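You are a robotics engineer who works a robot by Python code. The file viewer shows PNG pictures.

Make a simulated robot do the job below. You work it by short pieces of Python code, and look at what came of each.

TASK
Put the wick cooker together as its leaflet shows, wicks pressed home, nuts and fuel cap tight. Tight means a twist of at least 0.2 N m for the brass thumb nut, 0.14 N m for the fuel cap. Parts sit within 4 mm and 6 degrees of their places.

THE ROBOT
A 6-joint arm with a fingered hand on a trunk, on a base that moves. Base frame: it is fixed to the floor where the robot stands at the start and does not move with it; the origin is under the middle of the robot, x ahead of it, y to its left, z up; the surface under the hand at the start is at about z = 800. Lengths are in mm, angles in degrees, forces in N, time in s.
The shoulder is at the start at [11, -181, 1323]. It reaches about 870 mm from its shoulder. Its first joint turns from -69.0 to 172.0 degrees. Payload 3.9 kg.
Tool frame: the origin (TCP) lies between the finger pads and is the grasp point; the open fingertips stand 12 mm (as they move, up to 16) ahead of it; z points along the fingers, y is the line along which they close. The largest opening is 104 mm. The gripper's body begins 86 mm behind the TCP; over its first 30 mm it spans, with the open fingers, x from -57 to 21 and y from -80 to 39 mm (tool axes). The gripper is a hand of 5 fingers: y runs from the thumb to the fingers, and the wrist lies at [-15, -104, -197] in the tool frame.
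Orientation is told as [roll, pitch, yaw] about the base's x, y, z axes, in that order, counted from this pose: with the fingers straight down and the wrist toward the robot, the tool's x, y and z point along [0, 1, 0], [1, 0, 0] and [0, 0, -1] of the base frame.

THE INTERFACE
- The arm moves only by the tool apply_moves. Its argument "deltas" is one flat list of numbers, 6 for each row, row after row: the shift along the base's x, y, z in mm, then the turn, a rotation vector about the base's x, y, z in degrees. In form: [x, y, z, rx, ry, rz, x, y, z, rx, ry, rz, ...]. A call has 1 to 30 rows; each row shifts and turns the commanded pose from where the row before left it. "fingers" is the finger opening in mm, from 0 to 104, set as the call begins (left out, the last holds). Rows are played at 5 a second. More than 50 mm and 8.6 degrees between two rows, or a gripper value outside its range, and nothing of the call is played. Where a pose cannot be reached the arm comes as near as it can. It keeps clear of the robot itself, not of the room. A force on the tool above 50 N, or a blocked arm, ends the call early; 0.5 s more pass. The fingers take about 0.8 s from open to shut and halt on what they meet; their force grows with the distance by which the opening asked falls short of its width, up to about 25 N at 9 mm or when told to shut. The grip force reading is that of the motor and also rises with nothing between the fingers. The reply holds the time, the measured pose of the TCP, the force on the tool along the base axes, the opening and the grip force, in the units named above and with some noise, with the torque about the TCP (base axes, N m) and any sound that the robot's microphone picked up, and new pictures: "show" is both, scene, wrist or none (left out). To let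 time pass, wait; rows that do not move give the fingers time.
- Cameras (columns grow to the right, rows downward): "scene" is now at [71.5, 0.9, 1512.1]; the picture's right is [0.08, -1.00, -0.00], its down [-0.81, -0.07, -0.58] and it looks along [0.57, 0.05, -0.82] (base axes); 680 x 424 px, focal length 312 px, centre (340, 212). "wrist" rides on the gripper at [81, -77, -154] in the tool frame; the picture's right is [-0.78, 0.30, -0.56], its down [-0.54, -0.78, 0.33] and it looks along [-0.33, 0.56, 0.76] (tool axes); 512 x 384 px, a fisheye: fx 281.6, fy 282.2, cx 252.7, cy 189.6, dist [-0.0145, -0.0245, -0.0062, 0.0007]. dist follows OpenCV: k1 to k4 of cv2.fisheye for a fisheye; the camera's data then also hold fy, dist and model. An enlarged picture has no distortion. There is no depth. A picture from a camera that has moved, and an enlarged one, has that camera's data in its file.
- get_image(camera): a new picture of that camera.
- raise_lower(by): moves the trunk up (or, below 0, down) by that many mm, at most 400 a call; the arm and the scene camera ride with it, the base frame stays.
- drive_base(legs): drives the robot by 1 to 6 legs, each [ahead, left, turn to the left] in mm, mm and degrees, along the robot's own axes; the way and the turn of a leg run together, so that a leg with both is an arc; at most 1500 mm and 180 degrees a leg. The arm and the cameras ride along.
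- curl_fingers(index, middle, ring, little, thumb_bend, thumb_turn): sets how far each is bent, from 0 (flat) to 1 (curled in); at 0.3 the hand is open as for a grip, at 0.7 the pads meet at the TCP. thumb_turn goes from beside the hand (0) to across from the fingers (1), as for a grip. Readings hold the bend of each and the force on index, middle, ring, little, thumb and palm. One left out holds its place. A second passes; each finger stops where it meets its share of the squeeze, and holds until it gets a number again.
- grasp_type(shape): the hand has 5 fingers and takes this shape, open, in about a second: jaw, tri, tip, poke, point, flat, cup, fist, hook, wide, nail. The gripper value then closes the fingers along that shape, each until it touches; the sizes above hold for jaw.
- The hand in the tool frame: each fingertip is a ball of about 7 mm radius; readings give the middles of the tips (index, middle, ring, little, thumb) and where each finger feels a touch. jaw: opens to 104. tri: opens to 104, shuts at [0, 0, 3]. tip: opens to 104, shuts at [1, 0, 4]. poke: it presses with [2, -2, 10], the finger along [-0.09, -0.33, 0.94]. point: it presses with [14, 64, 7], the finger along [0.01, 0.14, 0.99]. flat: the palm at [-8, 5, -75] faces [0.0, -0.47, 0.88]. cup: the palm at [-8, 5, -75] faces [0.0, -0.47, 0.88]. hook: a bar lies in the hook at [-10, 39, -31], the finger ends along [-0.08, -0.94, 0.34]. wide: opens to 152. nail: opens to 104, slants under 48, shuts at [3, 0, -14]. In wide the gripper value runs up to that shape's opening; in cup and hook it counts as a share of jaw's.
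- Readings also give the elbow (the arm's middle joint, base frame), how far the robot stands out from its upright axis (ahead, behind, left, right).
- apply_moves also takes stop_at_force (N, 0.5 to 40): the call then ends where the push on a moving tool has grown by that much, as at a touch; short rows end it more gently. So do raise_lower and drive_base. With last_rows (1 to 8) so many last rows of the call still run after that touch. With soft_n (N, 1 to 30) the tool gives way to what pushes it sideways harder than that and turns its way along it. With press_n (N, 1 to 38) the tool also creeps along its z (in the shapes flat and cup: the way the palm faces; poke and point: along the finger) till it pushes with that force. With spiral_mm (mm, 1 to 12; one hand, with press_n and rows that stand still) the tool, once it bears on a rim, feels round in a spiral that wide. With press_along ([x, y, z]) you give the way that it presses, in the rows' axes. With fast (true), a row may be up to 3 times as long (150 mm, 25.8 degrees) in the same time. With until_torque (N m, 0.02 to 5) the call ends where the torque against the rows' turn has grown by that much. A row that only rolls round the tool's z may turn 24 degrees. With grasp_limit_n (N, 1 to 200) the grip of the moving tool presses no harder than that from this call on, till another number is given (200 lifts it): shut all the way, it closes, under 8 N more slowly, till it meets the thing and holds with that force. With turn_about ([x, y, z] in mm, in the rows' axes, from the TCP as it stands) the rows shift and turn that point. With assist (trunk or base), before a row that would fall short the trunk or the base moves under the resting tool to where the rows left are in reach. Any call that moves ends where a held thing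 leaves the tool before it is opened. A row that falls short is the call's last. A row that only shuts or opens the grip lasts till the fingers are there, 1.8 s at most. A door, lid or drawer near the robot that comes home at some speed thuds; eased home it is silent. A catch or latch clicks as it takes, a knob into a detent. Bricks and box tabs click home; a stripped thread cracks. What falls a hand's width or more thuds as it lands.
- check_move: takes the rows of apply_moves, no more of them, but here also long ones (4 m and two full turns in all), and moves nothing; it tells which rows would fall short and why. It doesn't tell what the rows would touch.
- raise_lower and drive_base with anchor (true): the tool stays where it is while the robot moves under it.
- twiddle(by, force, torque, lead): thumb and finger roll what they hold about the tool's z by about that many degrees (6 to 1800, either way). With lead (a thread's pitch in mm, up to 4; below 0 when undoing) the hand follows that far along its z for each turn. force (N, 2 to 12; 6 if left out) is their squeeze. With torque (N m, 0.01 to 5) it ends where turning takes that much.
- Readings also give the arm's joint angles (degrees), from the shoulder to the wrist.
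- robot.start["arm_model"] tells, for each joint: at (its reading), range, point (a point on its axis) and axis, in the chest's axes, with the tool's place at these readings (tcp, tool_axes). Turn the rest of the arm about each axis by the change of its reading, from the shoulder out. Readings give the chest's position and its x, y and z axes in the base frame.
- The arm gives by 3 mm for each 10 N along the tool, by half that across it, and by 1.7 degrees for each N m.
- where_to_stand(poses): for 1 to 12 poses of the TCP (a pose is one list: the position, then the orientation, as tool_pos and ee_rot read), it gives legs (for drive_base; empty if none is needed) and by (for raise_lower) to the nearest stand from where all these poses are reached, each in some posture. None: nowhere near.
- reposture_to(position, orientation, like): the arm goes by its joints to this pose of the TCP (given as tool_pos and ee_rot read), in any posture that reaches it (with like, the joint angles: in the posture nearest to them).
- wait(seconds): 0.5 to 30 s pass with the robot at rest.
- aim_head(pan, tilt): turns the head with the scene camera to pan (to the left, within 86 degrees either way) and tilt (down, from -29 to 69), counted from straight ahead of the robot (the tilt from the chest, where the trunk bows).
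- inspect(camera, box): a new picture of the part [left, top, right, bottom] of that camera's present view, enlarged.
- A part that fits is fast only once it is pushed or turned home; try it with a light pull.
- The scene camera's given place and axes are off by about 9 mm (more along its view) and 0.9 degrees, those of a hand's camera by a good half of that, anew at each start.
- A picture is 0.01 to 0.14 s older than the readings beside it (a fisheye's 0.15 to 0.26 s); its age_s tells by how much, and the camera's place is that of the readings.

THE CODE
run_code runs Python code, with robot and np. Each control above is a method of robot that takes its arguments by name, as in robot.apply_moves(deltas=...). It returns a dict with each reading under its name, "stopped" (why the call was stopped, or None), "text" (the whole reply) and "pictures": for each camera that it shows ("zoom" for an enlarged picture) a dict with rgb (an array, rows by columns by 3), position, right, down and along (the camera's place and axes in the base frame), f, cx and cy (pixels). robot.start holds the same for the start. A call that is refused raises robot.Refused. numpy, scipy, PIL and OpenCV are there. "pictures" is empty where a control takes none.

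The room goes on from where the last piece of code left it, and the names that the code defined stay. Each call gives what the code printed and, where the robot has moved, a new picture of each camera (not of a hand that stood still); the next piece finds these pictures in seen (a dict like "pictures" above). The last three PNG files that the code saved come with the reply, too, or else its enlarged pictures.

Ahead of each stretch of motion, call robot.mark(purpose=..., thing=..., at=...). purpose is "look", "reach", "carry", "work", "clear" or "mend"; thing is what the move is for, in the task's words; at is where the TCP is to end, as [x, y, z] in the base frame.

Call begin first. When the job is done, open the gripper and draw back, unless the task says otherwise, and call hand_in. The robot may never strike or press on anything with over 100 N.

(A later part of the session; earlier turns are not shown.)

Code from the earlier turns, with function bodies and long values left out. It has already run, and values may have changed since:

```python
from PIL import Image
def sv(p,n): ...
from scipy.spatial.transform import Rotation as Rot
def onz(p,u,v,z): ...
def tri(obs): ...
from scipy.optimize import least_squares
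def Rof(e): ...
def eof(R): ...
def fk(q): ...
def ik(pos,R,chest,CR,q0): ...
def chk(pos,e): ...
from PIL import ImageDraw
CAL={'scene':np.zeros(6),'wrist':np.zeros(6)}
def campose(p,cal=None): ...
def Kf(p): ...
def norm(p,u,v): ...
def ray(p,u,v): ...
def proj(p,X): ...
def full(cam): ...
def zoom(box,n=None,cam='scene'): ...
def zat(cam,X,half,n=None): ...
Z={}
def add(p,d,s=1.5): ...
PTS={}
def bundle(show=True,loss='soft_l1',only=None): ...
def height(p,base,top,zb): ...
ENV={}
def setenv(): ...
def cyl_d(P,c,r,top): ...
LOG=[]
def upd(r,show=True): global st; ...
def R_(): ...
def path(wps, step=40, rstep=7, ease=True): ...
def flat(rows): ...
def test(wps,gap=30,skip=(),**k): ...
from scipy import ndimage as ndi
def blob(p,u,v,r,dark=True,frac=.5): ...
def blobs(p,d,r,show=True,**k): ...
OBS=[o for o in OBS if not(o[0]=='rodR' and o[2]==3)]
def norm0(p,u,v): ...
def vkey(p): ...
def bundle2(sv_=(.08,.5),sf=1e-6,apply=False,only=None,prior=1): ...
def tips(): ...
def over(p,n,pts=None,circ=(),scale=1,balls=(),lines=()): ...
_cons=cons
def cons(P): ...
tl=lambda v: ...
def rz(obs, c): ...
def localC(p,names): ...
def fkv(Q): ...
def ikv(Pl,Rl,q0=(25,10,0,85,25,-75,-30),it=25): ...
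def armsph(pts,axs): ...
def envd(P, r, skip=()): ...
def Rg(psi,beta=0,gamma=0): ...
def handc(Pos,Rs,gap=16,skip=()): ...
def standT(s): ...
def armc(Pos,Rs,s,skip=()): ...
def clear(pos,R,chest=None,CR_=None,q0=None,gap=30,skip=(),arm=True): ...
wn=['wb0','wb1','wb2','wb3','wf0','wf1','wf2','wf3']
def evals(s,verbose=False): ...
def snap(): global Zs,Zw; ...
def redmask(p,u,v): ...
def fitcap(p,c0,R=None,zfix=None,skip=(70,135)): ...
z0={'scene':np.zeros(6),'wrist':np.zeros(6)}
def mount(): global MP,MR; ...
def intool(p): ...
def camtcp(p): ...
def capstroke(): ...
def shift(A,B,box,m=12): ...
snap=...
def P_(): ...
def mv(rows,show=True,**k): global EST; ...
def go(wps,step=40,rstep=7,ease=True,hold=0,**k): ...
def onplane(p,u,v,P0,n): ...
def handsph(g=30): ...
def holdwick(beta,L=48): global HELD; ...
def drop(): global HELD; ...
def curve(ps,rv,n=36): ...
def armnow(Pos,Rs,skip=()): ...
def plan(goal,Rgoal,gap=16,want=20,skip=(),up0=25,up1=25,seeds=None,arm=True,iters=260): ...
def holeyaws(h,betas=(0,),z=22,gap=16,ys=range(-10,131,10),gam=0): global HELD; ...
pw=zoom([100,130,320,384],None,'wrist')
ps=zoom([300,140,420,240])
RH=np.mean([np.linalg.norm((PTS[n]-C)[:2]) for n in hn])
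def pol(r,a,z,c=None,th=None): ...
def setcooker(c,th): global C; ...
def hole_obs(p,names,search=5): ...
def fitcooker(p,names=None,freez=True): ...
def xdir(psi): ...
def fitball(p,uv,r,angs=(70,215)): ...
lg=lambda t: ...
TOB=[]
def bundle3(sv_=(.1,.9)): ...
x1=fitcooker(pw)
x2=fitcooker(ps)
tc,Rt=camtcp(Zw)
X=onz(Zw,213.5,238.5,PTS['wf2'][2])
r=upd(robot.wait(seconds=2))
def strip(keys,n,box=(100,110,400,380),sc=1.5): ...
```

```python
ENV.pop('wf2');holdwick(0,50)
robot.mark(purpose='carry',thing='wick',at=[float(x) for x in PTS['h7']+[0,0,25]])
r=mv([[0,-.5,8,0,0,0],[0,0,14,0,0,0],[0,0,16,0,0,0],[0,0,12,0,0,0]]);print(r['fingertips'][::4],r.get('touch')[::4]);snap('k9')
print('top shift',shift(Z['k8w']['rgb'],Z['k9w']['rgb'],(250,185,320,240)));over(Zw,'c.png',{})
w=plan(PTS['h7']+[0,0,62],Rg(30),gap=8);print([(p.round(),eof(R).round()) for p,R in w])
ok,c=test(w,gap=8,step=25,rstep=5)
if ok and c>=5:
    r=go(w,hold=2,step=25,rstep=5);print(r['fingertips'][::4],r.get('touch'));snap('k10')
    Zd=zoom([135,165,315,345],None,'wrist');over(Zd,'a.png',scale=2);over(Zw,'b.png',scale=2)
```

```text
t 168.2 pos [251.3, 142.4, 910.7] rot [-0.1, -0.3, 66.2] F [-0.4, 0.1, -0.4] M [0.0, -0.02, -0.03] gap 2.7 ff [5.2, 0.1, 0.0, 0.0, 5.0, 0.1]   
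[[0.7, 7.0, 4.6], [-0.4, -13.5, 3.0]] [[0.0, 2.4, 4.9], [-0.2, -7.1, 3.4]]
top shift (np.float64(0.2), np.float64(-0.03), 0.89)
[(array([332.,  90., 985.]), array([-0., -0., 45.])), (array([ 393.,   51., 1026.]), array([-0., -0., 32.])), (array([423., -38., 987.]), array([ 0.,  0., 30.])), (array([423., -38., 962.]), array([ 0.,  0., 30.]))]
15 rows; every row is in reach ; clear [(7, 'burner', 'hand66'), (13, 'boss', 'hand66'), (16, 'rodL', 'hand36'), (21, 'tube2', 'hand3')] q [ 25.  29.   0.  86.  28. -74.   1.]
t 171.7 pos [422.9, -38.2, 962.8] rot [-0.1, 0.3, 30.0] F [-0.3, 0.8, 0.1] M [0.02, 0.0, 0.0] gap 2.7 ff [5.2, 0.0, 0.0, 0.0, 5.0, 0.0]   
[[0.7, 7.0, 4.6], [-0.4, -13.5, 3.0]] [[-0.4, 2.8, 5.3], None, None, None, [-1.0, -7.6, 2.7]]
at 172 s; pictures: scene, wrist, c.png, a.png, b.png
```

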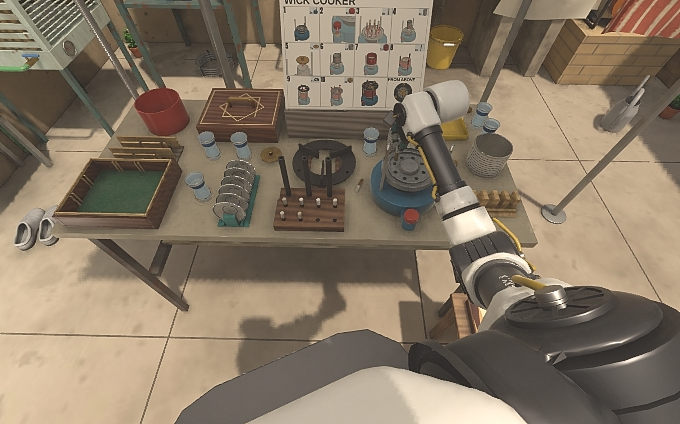

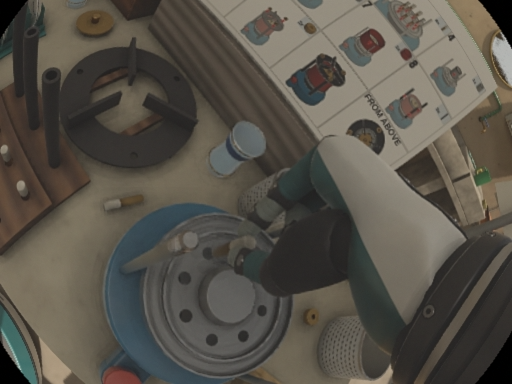

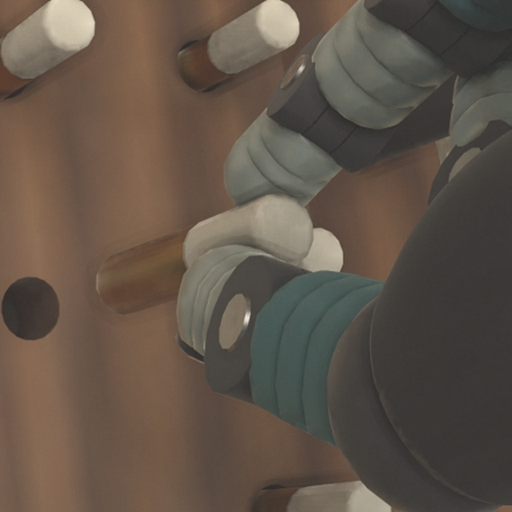

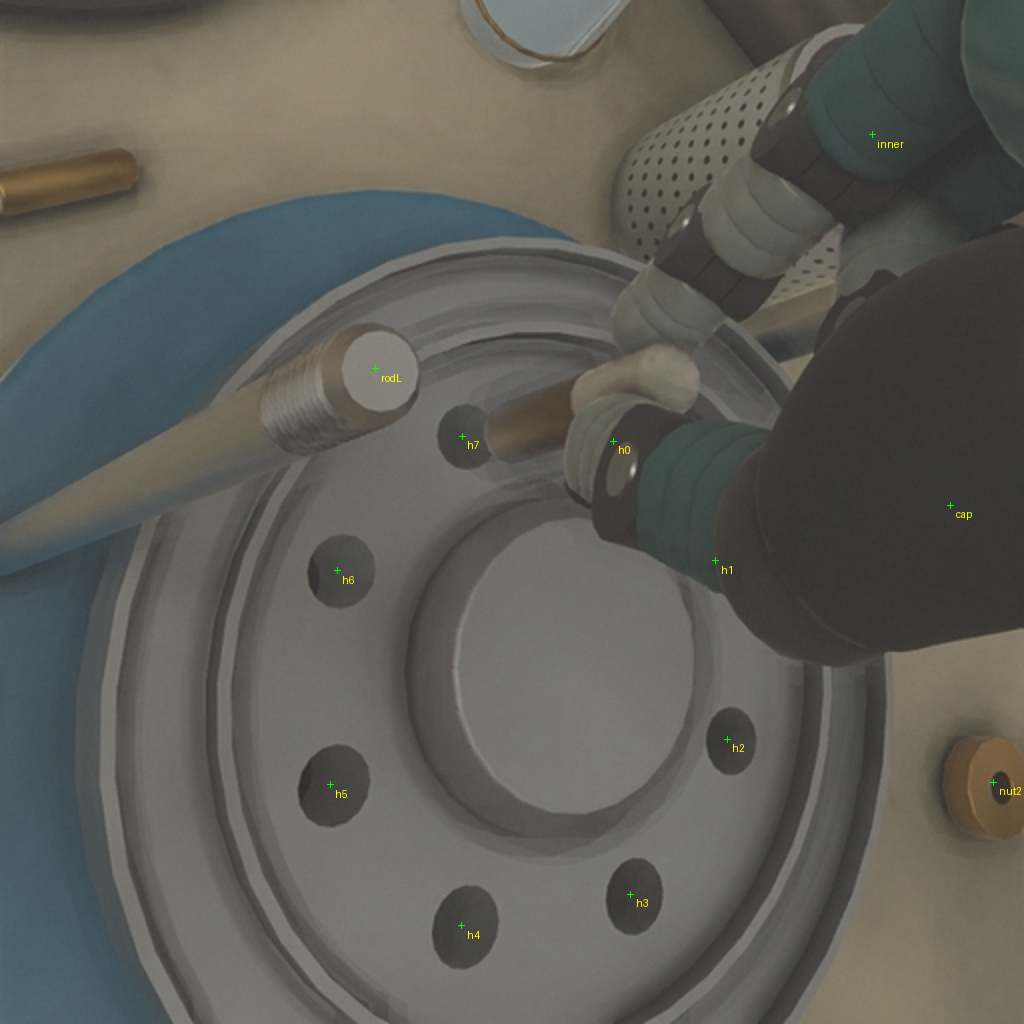

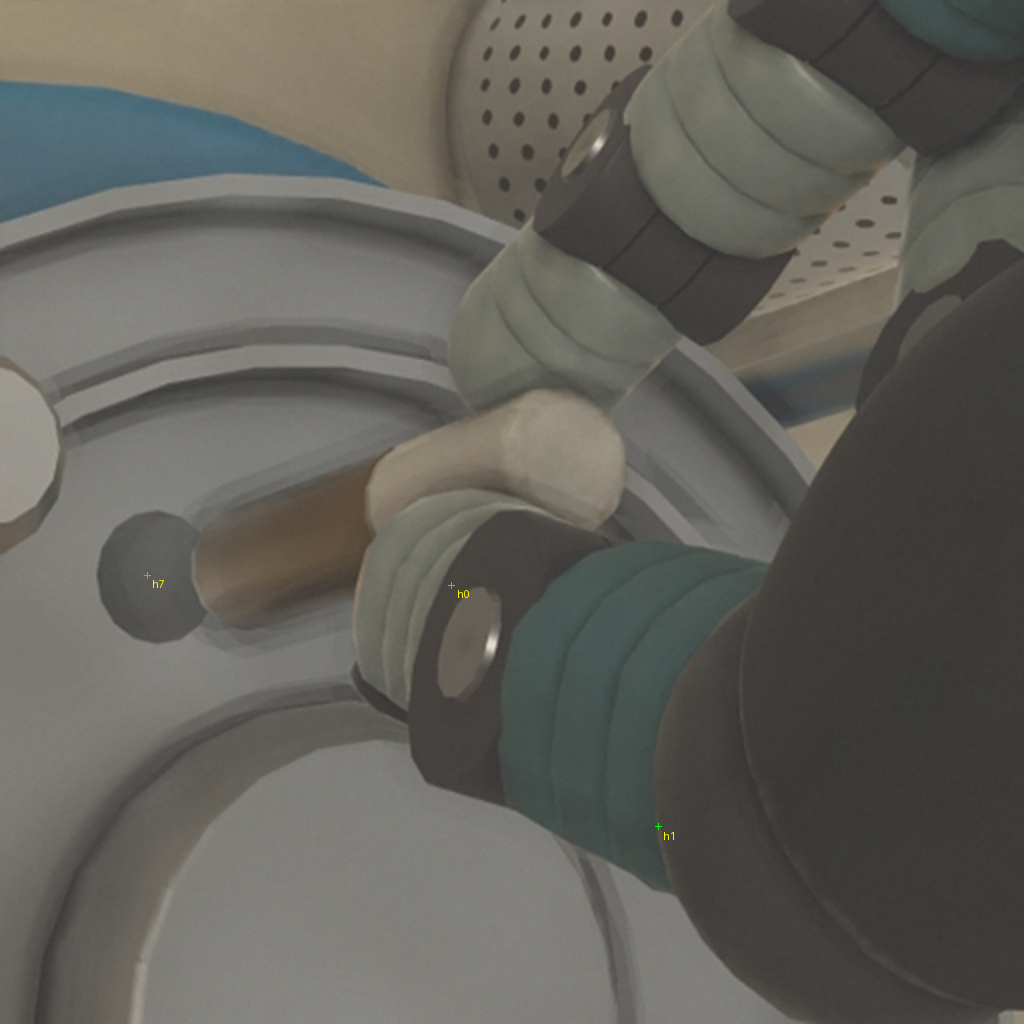

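```python
def wickpts(q,T,B,r=5.):
    # outline points (3D) and their outward normals in the picture
    o,_=campose(q);a=(B-T)/np.linalg.norm(B-T);v=B-o;s=np.cross(a,v);s/=np.linalg.norm(s);f=np.cross(s,a)   # f: away from the camera, across the axis
    if f@v<0: f=-f
    if proj(q,B+s)[1]>proj(q,B)[1]: s=-s
    Q=[];N=[]
    for t in np.radians(np.linspace(-80,80,11)):
        d=-f*np.cos(t)+s*np.sin(t);Q.append(B+(r-.15)*d);N.append(d+a*.3*np.cos(t))
    for t in np.linspace(3,22,6): Q.append(B-a*t+r*s);N.append(s)
    for t in np.linspace(3,15,4): Q.append(B-a*t-r*s);N.append(-s)
    for t in np.radians(np.linspace(-45,80,9)):
        d=f*np.cos(t)+s*np.sin(t);Q.append(T+a*1.2+(r-.1)*d);N.append(d-a*.3*np.cos(t))
    Q=np.array(Q);uv=proj(q,Q);n=proj(q,Q+.5*np.array(N))-uv;return uv,n/np.linalg.norm(n,axis=1)[:,None]
def fitwick(p,beta,pin,up=6.5,n=None,L=50,init=None):
    q=intool(p);d0=Rg(0,beta).T@[0,0,-1];e1=np.cross([0,1,0],d0);e2=np.array([0,1.,0]);pin=np.array(pin,float)
    g=ndi.gaussian_filter(p['rgb'].astype(float),(1,1,0));g=np.dstack([g.mean(2)*.6,g[...,0]-g[...,2],g[...,0]-g[...,1]])
    def TB(x):
        a=d0+e1*x[3]/45+e2*x[4]/45;a/=np.linalg.norm(a);c=pin+e1*x[0]+e2*x[1];return c-a*(up+x[2]),c+a*(L-up-x[2])
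    x=np.zeros(5) if init is None else np.array(init,float)
    for R_s in(16,10,6,4):
        uv,nn=wickpts(q,*TB(x));rr=np.linspace(-R_s,R_s,4*R_s+1);E=[]
        for u,m in zip(uv,nn):
            Q=u+rr[:,None]*m;v=np.array([ndi.map_coordinates(g[...,c],Q[:,::-1].T,order=1) for c in range(3)]);d=np.linalg.norm(np.gradient(v,axis=1),axis=0);E.append(Q[d.argmax()])
        E=np.array(E)
        def f(x): return np.r_[((wickpts(q,*TB(x))[0]-E)*nn).sum(1)/1.,x[:2]/.6,x[2]/1.,x[3:]/3]
        s=least_squares(f,x,loss='soft_l1');x=s.x
    T,B=TB(x);print('wick T',T,'B',B,'x',x,'med res',np.median(np.abs(s.fun[:-5])).round(2))
    if n:
        over(q,n,{},scale=2);im=Image.open(n);dr=ImageDraw.Draw(im)
        for u,v in (wickpts(q,T,B)[0]+.5)*2-.5: dr.ellipse([u-2,v-2,u+2,v+2],fill=(0,255,255))
        im.crop((100,250,800,750)).save(n)
    return T,B
def pinchpt():
    t=[l['touch'] for l in LOG[-3:] if l.get('touch') and l['touch'][0] and l['touch'][4]];m=np.mean([[x[0],x[4]] for x in t],(0,1));return m
print(pinchpt());T,B=fitwick(Zw,0,pinchpt(),n='a.png')
x=fitcooker(Zd);tc,Rt=camtcp(Zd);H=pol(RH,22.5-45*7,900+x[3],x[:2],x[2]);print('hole',H,'foot',tc+Rt@B,'need',H-(tc+Rt@B),'tcp',tc,P_())
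p=zat('scene',PTS['h7']+[0,0,20],22);over(p,'b.png',scale=2,circ=[(tc+Rt@B,5)]);fitcooker(p)
```

```text
[-0.4 -2.3  4. ]
wick T [-0.5 -1.7 -3.3] B [-0.8 -1.4 46.7] x [-0.2  0.7  0.8 -0.2  0.2] med res 0.47
wrist ['h2', 'h3', 'h4', 'h5', 'h6', 'h7'] c,th,dz [414.13, -78.19, 9.8, 0.6] rms 0.02
hole [423.2 -38.1 900.6] foot [421.8 -39.6 917.8] need [  1.4   1.5 -17.2] tcp [422.7 -38.  964.5] [422.8 -38.  962.4]
scene ['h0', 'h1', 'h2', 'h3', 'h6', 'h7'] c,th,dz [414.04, -77.76, 10.08, -0.39] rms 0.03
at 172 s; pictures: a.png, b.png
```

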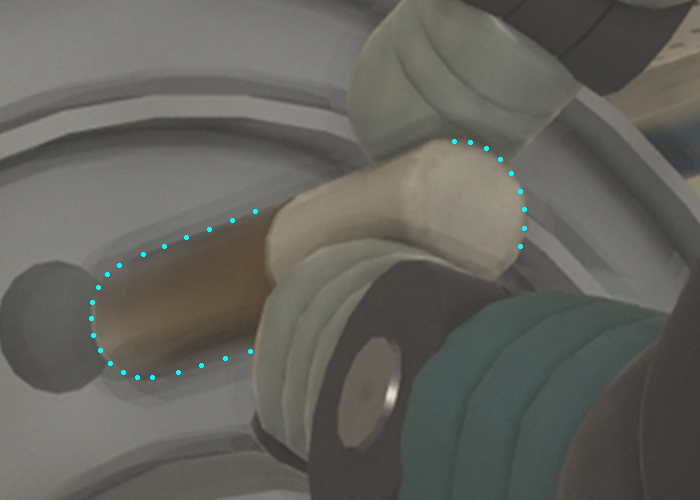

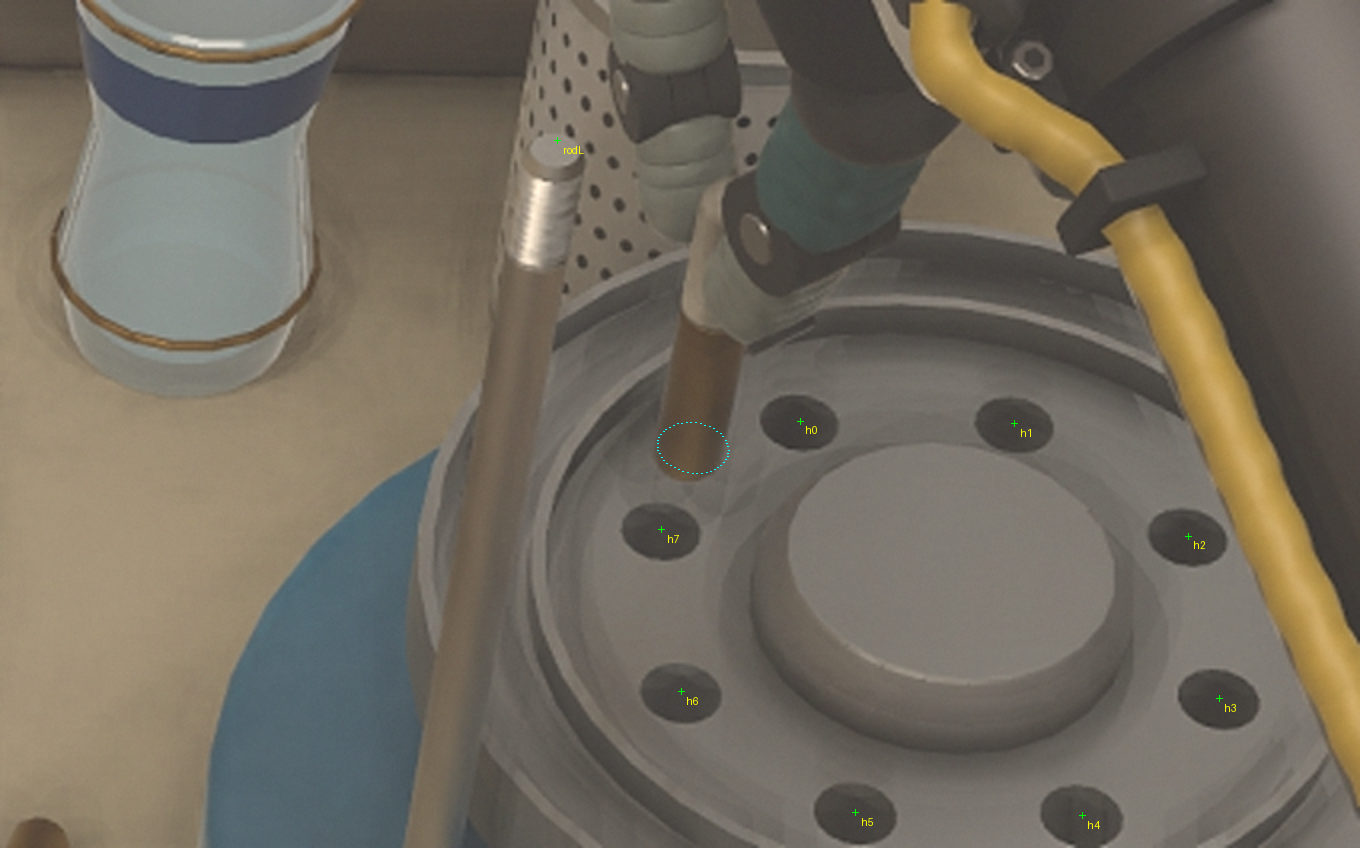

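```python
robot.mark(purpose='work',thing='wick',at=[float(x) for x in PTS['h7']+[0,0,22]])
r=mv([[1.4,1.5,-6,0,0,0],[0,0,-5,0,0,0]]+[[0,0,-3,0,0,0]]*11,stop_at_force=2.5);print(r['fingertips'][::4],r.get('touch'));snap('k11')
over(Zw,'a.png',{},scale=2);over(zat('scene',PTS['h7']+[0,0,20],22),'b.png',{},scale=2)
```

```text
t 175.1 pos [423.7, -34.9, 922.3] rot [-0.2, 0.3, 30.0] F [0.0, -0.5, -0.8] M [0.02, -0.01, 0.0] gap 3.3 ff [4.7, 0.1, 0.0, 0.0, 5.3, 0.0] STOP stopped in row 13: the force on the tool changed by as much as was asked; the commanded pose now lies on the row's line, as far along as the tool got 
[[0.7, 7.0, 4.6], [1.3, -12.7, 2.6]] [[0.4, 3.1, 4.8], None, None, None, [0.1, -7.1, 3.0]]
at 175 s; pictures: scene, wrist, a.png, b.png
```

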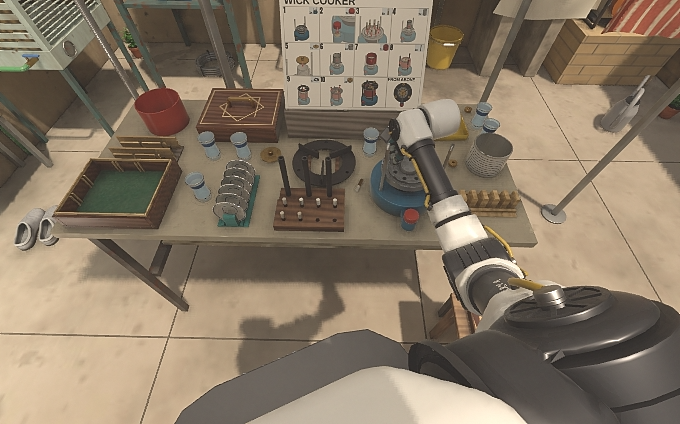

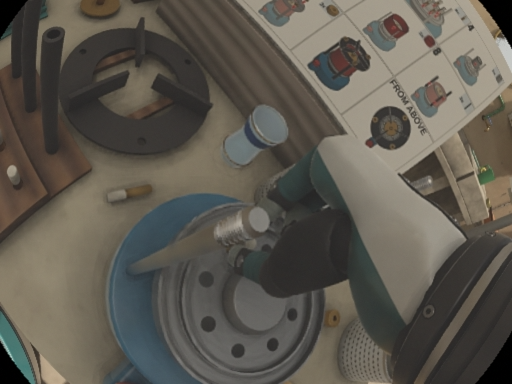

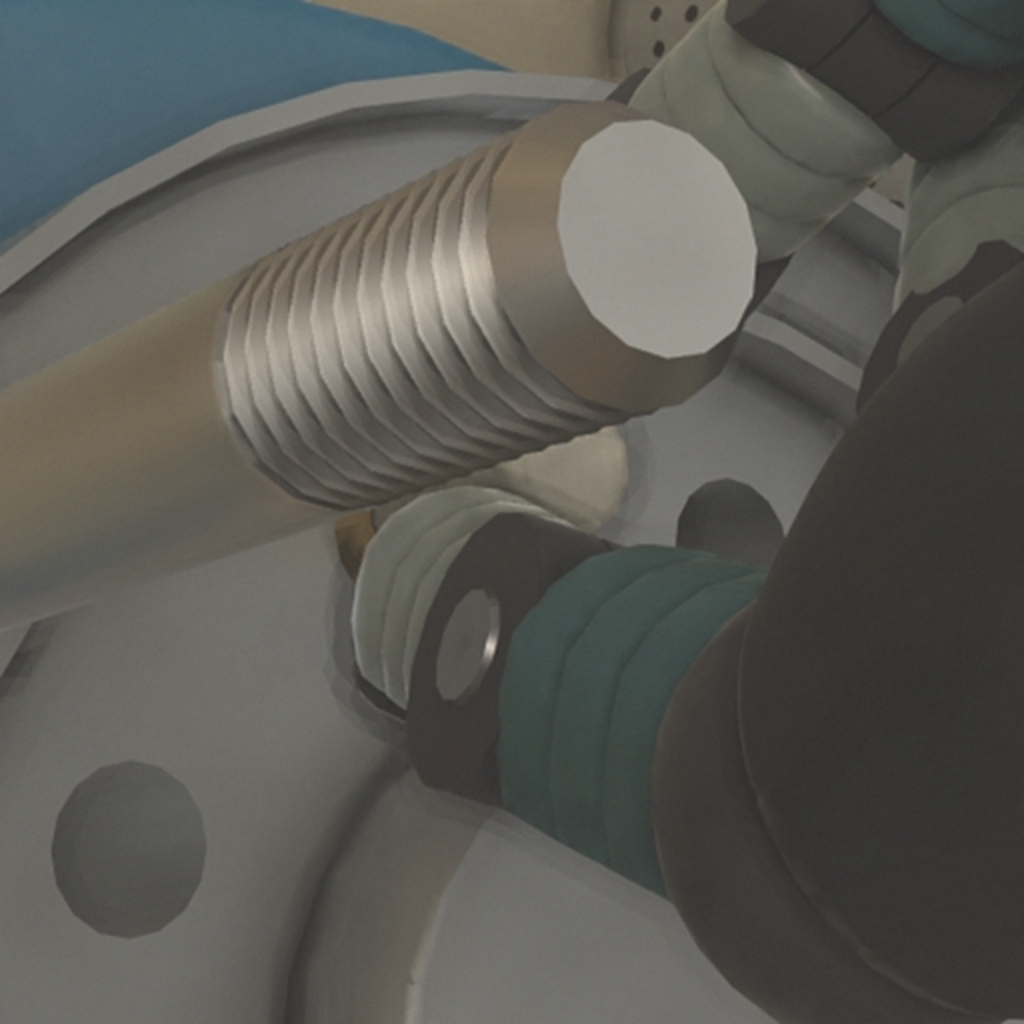

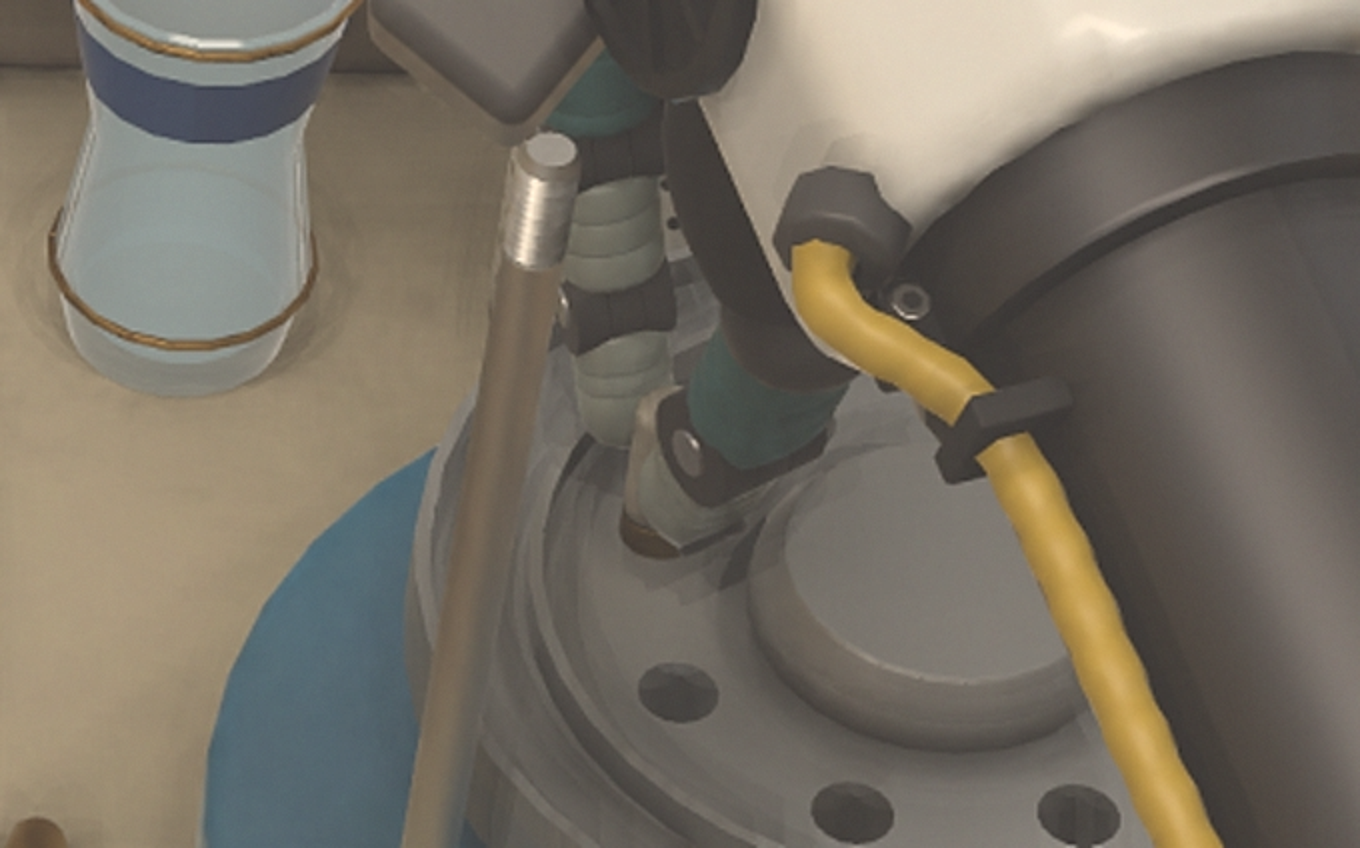

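```python
r=mv(np.zeros((1,6)),fingers=0,grasp_limit_n=14);print(r['fingertips'][::4],r.get('touch'))
r=mv(np.zeros((6,6)),press_n=12);print(r['text']);snap('k12')
over(Zw,'a.png',{});over(zat('scene',PTS['h7']+[0,0,20],22),'b.png',{},scale=2)
```

```text
t 175.8 pos [423.5, -34.8, 922.1] rot [-0.1, 0.3, 30.0] F [-0.9, -2.0, -1.2] M [0.03, 0.01, -0.02] gap 3.5 ff [12.0, 0.0, 0.0, 0.0, 13.6, 0.0]   
[[0.9, 7.5, 3.6], [-0.1, -11.6, 2.8]] [[1.0, 2.9, 4.4], None, None, None, [0.9, -6.7, 2.8]]
t 177.2 pos [424.4, -35.8, 919.4] rot [-0.4, -0.2, 30.1] F [-2.9, -2.8, 12.4] M [-0.01, 0.03, 0.01] gap 3.2 ff [12.9, 0.0, 0.0, 0.1, 16.6, 0.0]   
clock: 177.2
tool_pos: [424.4, -35.8, 919.4]
ee_rot: [-0.4, -0.2, 30.1]
wrist_force: [-2.9, -2.8, 12.4]
mean force: [-2.42, -2.2, 9.57]
moment: [-0.01, 0.03, 0.01]
finger_gap: 3.2
gripper_force: 13.9
shape: tip
bend: [0.69, 1.0, 1.0, 1.0, 0.67, 1.0]
finger forces: [12.9, 0.0, 0.0, 0.1, 16.6, 0.0]
fingertips: [[0.9, 7.5, 3.6], [-7.7, -1.7, -59.3], [-25.0, -4.0, -64.4], [-36.4, -6.5, -70.0], [-0.1, -11.6, 2.8]]
touch: [[0.5, 3.0, 4.8], -, -, -, [-0.5, -7.3, 2.8]]
joint angles: [23.7, 26.2, 0.0, 81.4, 25.0, -68.5, -0.9]
elbow: [43.0, -178.3, 1060.4]
joints allow a turn about the tool's z of: [110.0, -60.0]
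trunk travel left (down, up): [-425.0, 32.0]
robot x, y, heading: [-270.0, 5.6, 33.0]
stands out: [597.0, 319.0, 284.0, 480.0]
chest position: [-292.3, -12.2, 1322.6]
chest axes: [[0.8354, 0.5496, -0.0024], [-0.5496, 0.8354, 0.0022], [0.0032, -0.0005, 1.0]]
head pan, tilt: [-22.1, 53.9]
at 177 s; pictures: scene, wrist, a.png, b.png
```

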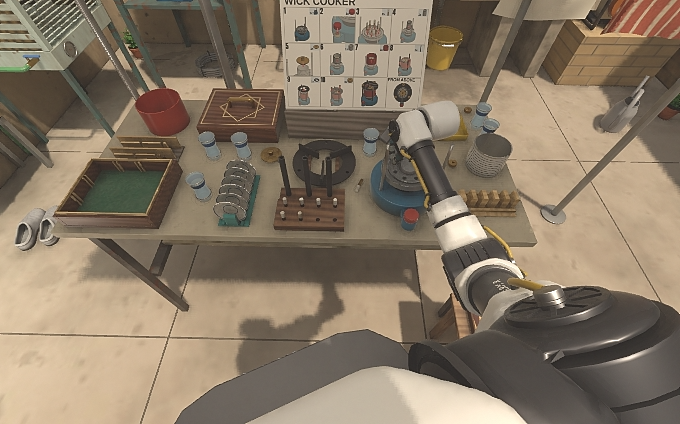

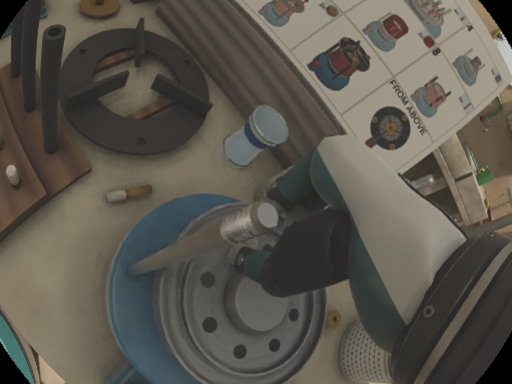

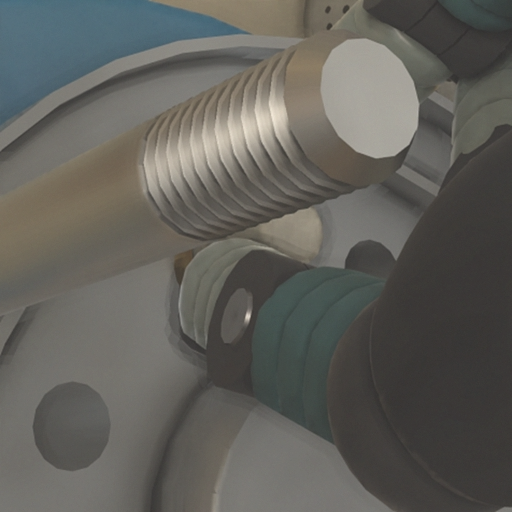

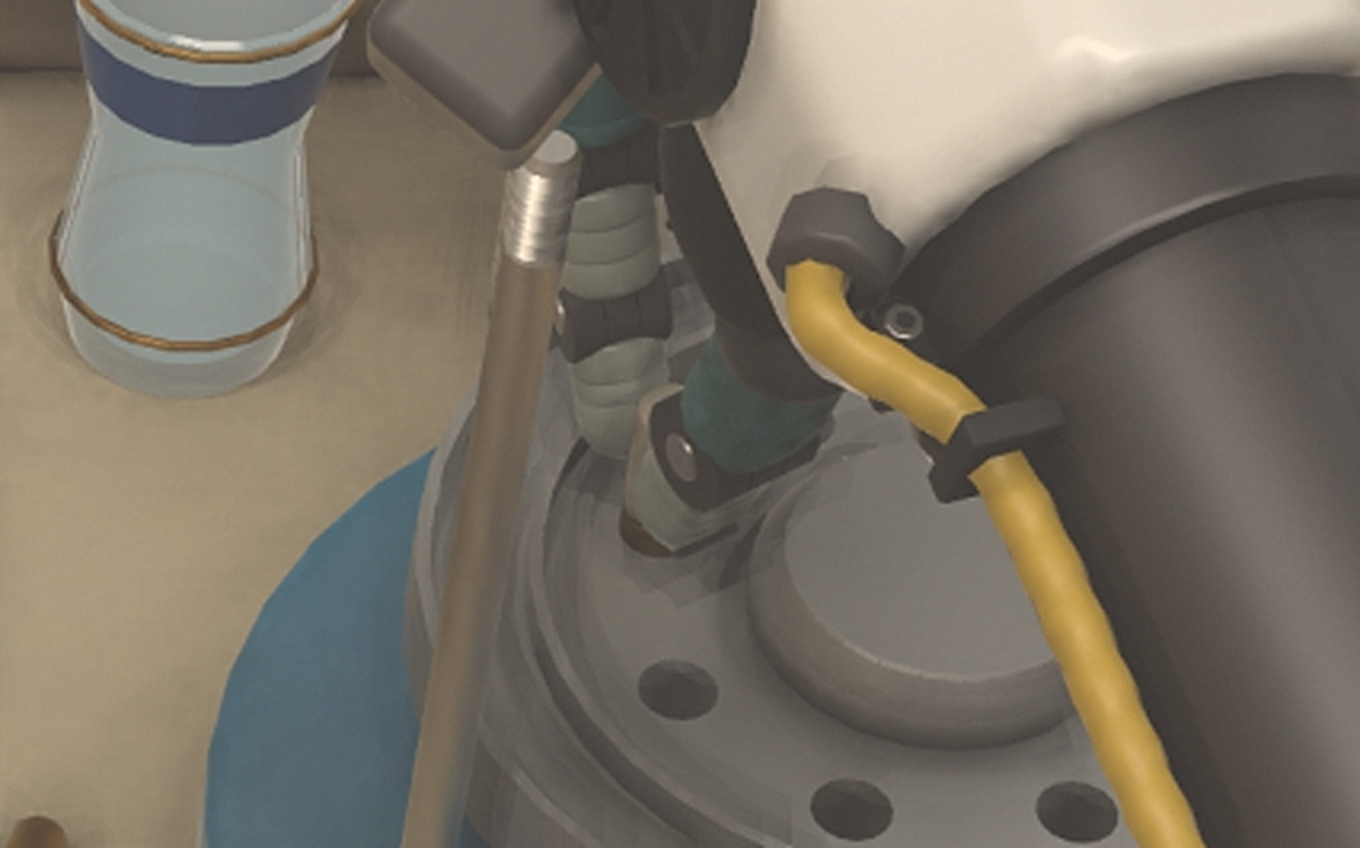

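```python
r=mv([[-.3,-.3,2.2,0,0,0],[-.3,-.3,2,0,0,0],[0]*6,[0]*6,[0]*6]);print(r.get('mean force'))
for i in range(3):
    r=mv([[0,0,1.2,0,0,0],[0]*6,[0]*6,[0]*6]);print(r.get('mean force'))
    if r['mean force'][2]<-2.2: break
over(zat('scene',PTS['h7']+[0,0,20],22),'b.png',{},scale=2)
f=full('scene');zoom([392,22,425,50],'a.png');
```

```text
t 178.3 pos [424.1, -36.2, 919.9] rot [-0.2, -0.1, 30.2] F [-0.6, -1.3, 6.4] M [0.01, 0.03, -0.01] gap 3.1 ff [13.9, 0.1, 0.0, 0.1, 14.6, 0.0]   
[-0.49, -1.1, 6.5]
t 179.2 pos [422.1, -36.6, 921.1] rot [-0.2, -0.1, 30.2] F [0.2, -1.0, 4.4] M [-0.01, 0.01, -0.01] gap 3.2 ff [13.7, 0.0, 0.0, 0.0, 14.0, 0.0]   
[-0.13, -0.27, 4.71]
t 180.1 pos [422.2, -36.5, 921.2] rot [-0.2, 0.1, 30.2] F [-1.5, -1.3, 2.5] M [0.04, -0.03, 0.03] gap 3.2 ff [13.1, 0.0, 0.1, 0.1, 14.5, 0.0]   
[-0.93, -1.2, 2.21]
t 181.0 pos [422.2, -36.4, 921.2] rot [-0.2, 0.2, 30.2] F [-0.3, -1.1, 1.9] M [0.0, 0.0, 0.02] gap 3.6 ff [13.0, 0.0, 0.0, 0.0, 14.1, 0.1]   
[-0.67, -1.25, 1.6]
at 181 s; pictures: scene, wrist, b.png, a.png
```

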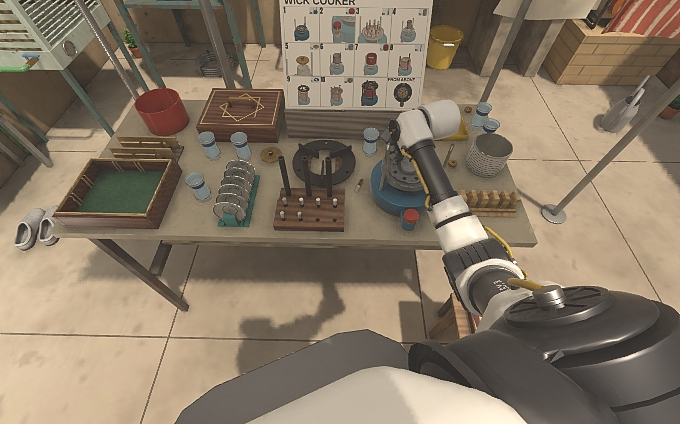

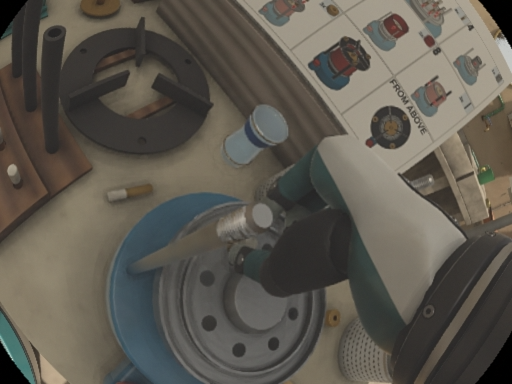

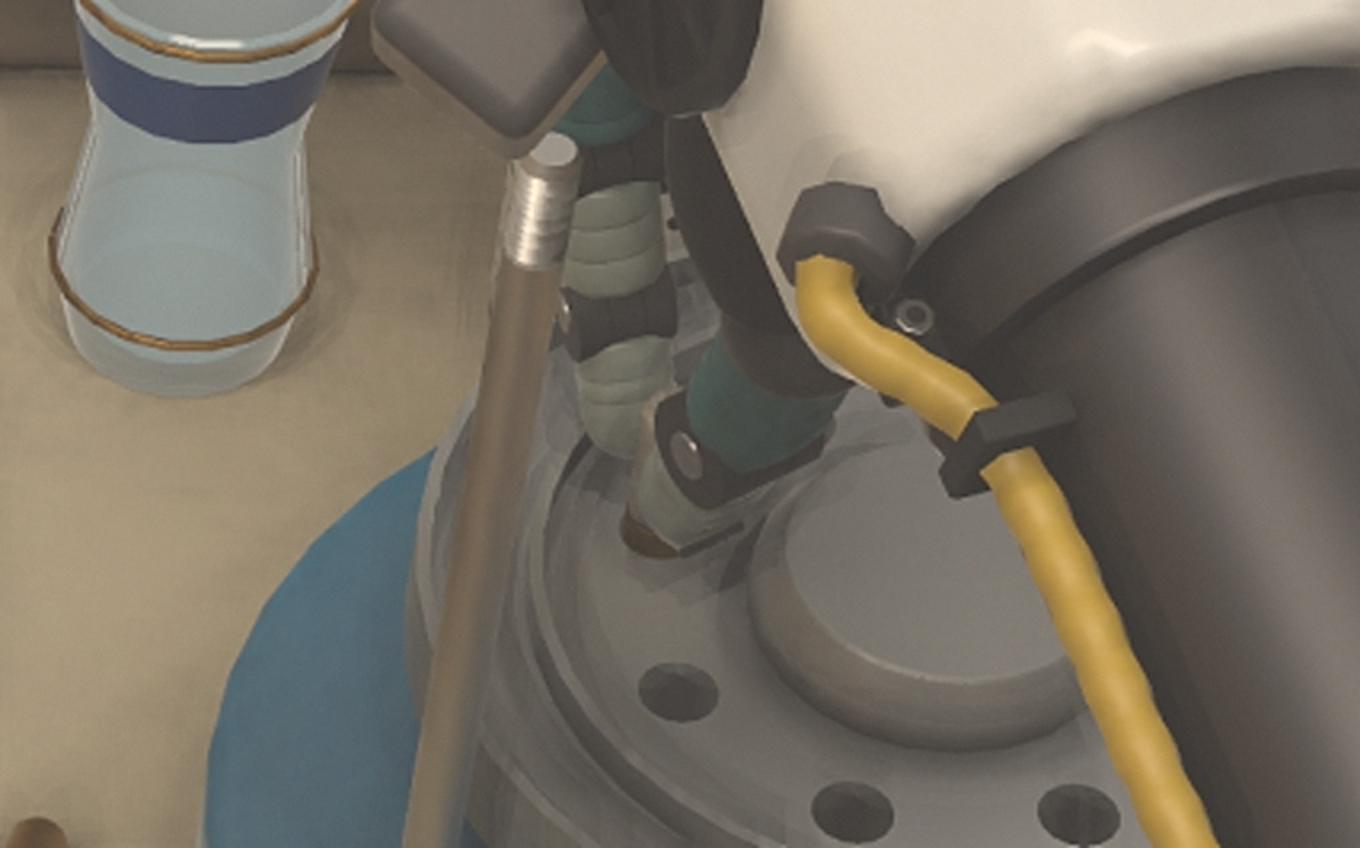

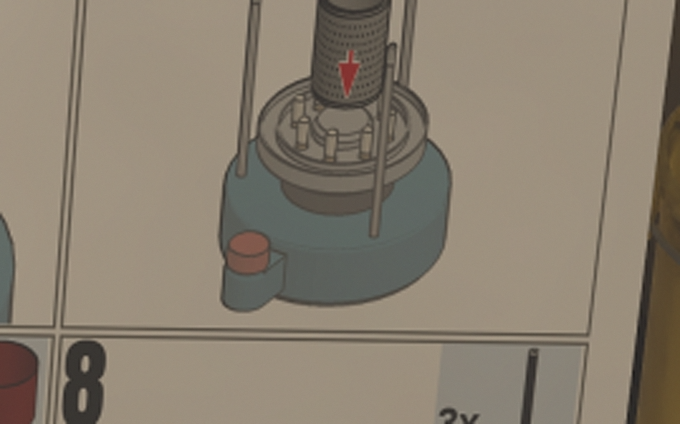

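```python
for i in range(3):
    r=mv([[0,0,1.6,0,0,0],[0]*6,[0]*6,[0]*6]);print(r.get('mean force'))
    if r['mean force'][2]<-2.2: break
over(zat('scene',PTS['h7']+[0,0,20],22),'b.png',{},scale=2)
p=zoom([445,45,495,95],None,'wrist');Image.fromarray(np.clip(p['rgb']*1.5,0,255).astype(np.uint8)).resize((1024,1024),Image.BICUBIC).save('a.png')
```

```text
t 181.9 pos [422.3, -37.0, 920.8] rot [-0.1, 0.2, 30.2] F [-0.1, 0.4, 1.5] M [0.01, -0.06, -0.01] gap 2.2 ff [6.5, 0.0, 0.1, 0.0, 6.6, 0.1]   
[-1.01, -0.79, 0.8]
t 183.2 pos [422.2, -36.7, 920.8] rot [-0.1, 0.2, 30.2] F [-1.3, -1.0, -2.1] M [0.03, -0.02, -0.01] gap 4.4 ff [8.7, 0.1, 0.1, 0.0, 10.6, 0.0]   
[-0.76, -0.92, -1.84]
t 184.6 pos [420.8, -34.3, 922.7] rot [0.2, 0.3, 30.2] F [-4.6, 3.5, -0.8] M [0.02, -0.04, -0.04] gap 0.5 ff [9.4, 0.0, 0.0, 0.0, 0.0, 0.0]   
[-5.62, 2.28, -3.08]
at 185 s; pictures: scene, wrist, b.png, a.png
```

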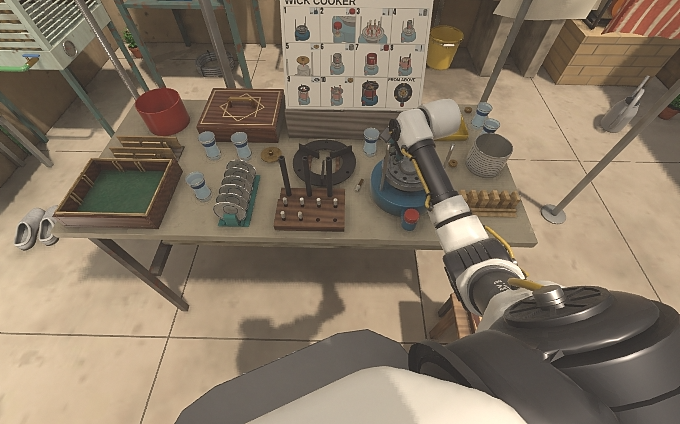

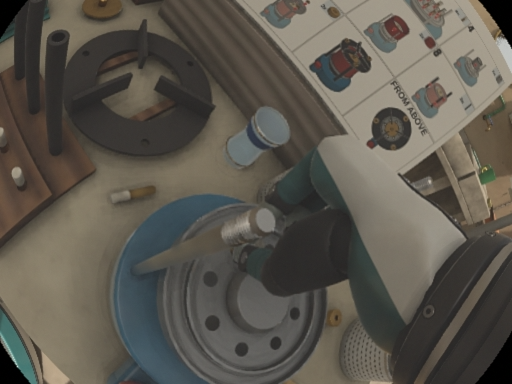

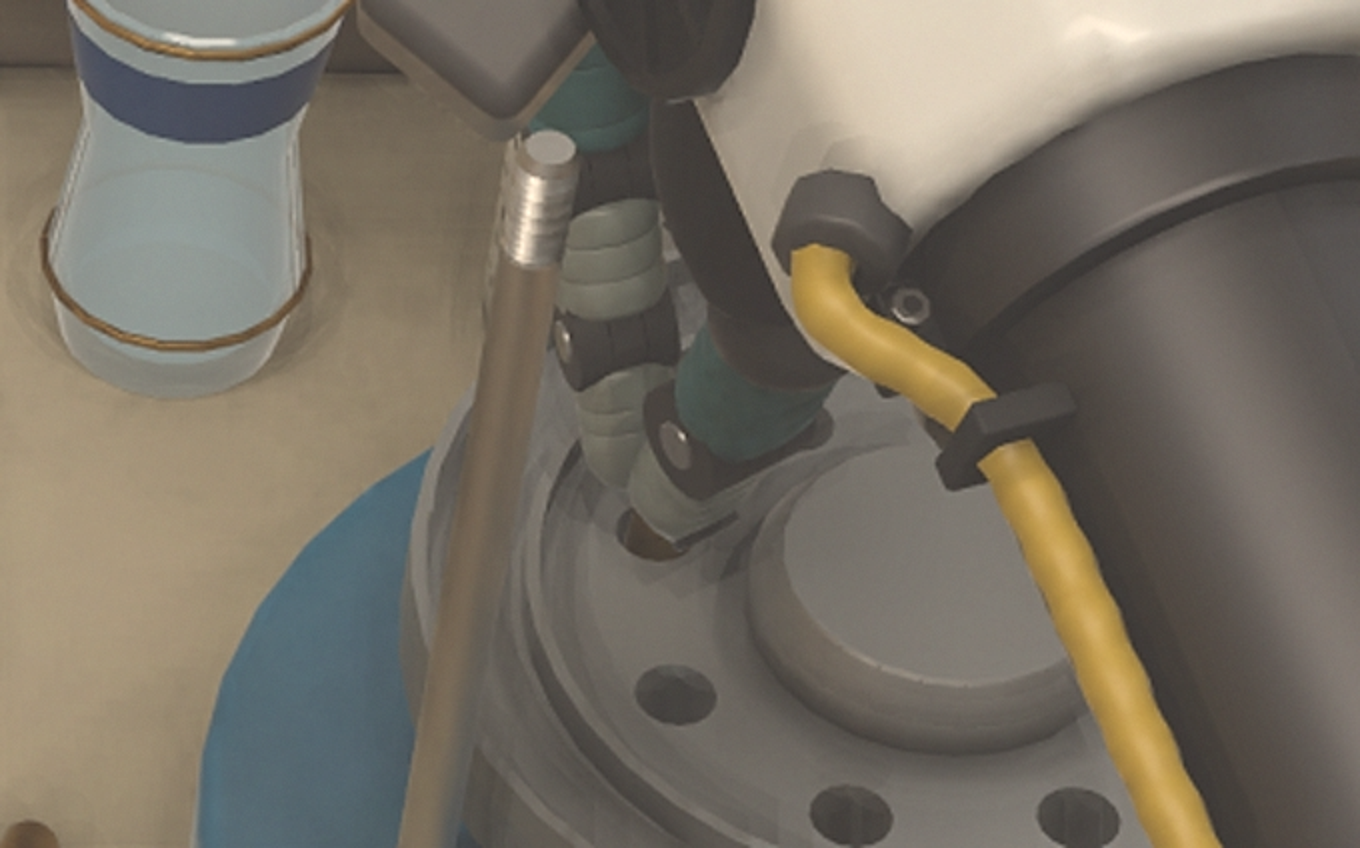

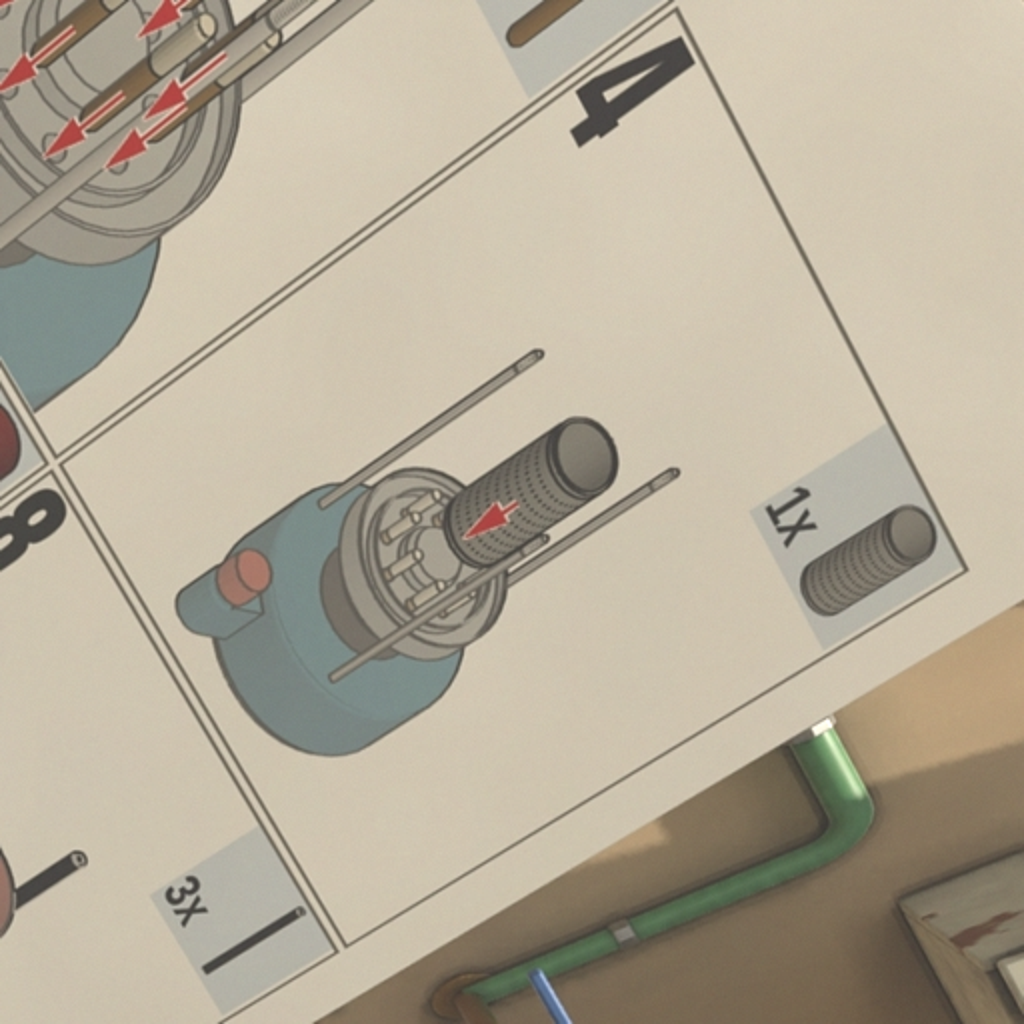

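```python
r=mv(np.zeros((3,6)),fingers=18,grasp_limit_n=5);print(r['text']);snap('k13')
over(Zw,'a.png',{},scale=2);p=zat('scene',PTS['h7']+[0,0,20],22);Z['k13s']=p;fitcooker(p);over(p,'b.png',{},scale=2)
```

```text
t 186.8 pos [420.3, -34.1, 922.6] rot [0.2, 0.3, 30.2] F [1.1, -0.2, -0.9] M [0.01, 0.01, 0.02] gap 16.2 ff [0.1, 0.0, 0.1, 0.1, 0.0, 0.0]   
clock: 186.8
tool_pos: [420.3, -34.1, 922.6]
ee_rot: [0.2, 0.3, 30.2]
wrist_force: [1.1, -0.2, -0.9]
mean force: [-0.96, -0.19, -0.22]
moment: [0.01, 0.01, 0.02]
finger_gap: 16.2
gripper_force: 0.1
shape: tip
bend: [0.62, 0.93, 0.95, 0.96, 0.64, 1.0]
finger forces: [0.1, 0.0, 0.1, 0.1, 0.0, 0.0]
fingertips: [[0.3, 15.7, 3.9], [-9.1, -4.5, -46.7], [-24.7, -6.4, -55.5], [-37.1, -7.4, -62.5], [0.8, -17.0, 2.9]]
joint angles: [23.3, 26.4, 0.0, 83.2, 25.4, -70.2, 0.0]
elbow: [42.7, -184.0, 1061.6]
joints allow a turn about the tool's z of: [120.0, -70.0]
trunk travel left (down, up): [-425.0, 32.0]
robot x, y, heading: [-270.0, 5.6, 33.0]
stands out: [596.0, 319.0, 284.0, 477.0]
chest position: [-290.0, -12.5, 1322.4]
chest axes: [[0.8354, 0.5496, -0.0045], [-0.5496, 0.8354, 0.0032], [0.0055, -0.0002, 1.0]]
head pan, tilt: [-22.1, 53.9]
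scene ['h6'] c,th,dz [413.7, -77.65, 9.99, 0.0] rms 0.0
at 187 s; pictures: scene, wrist, a.png, b.png
```

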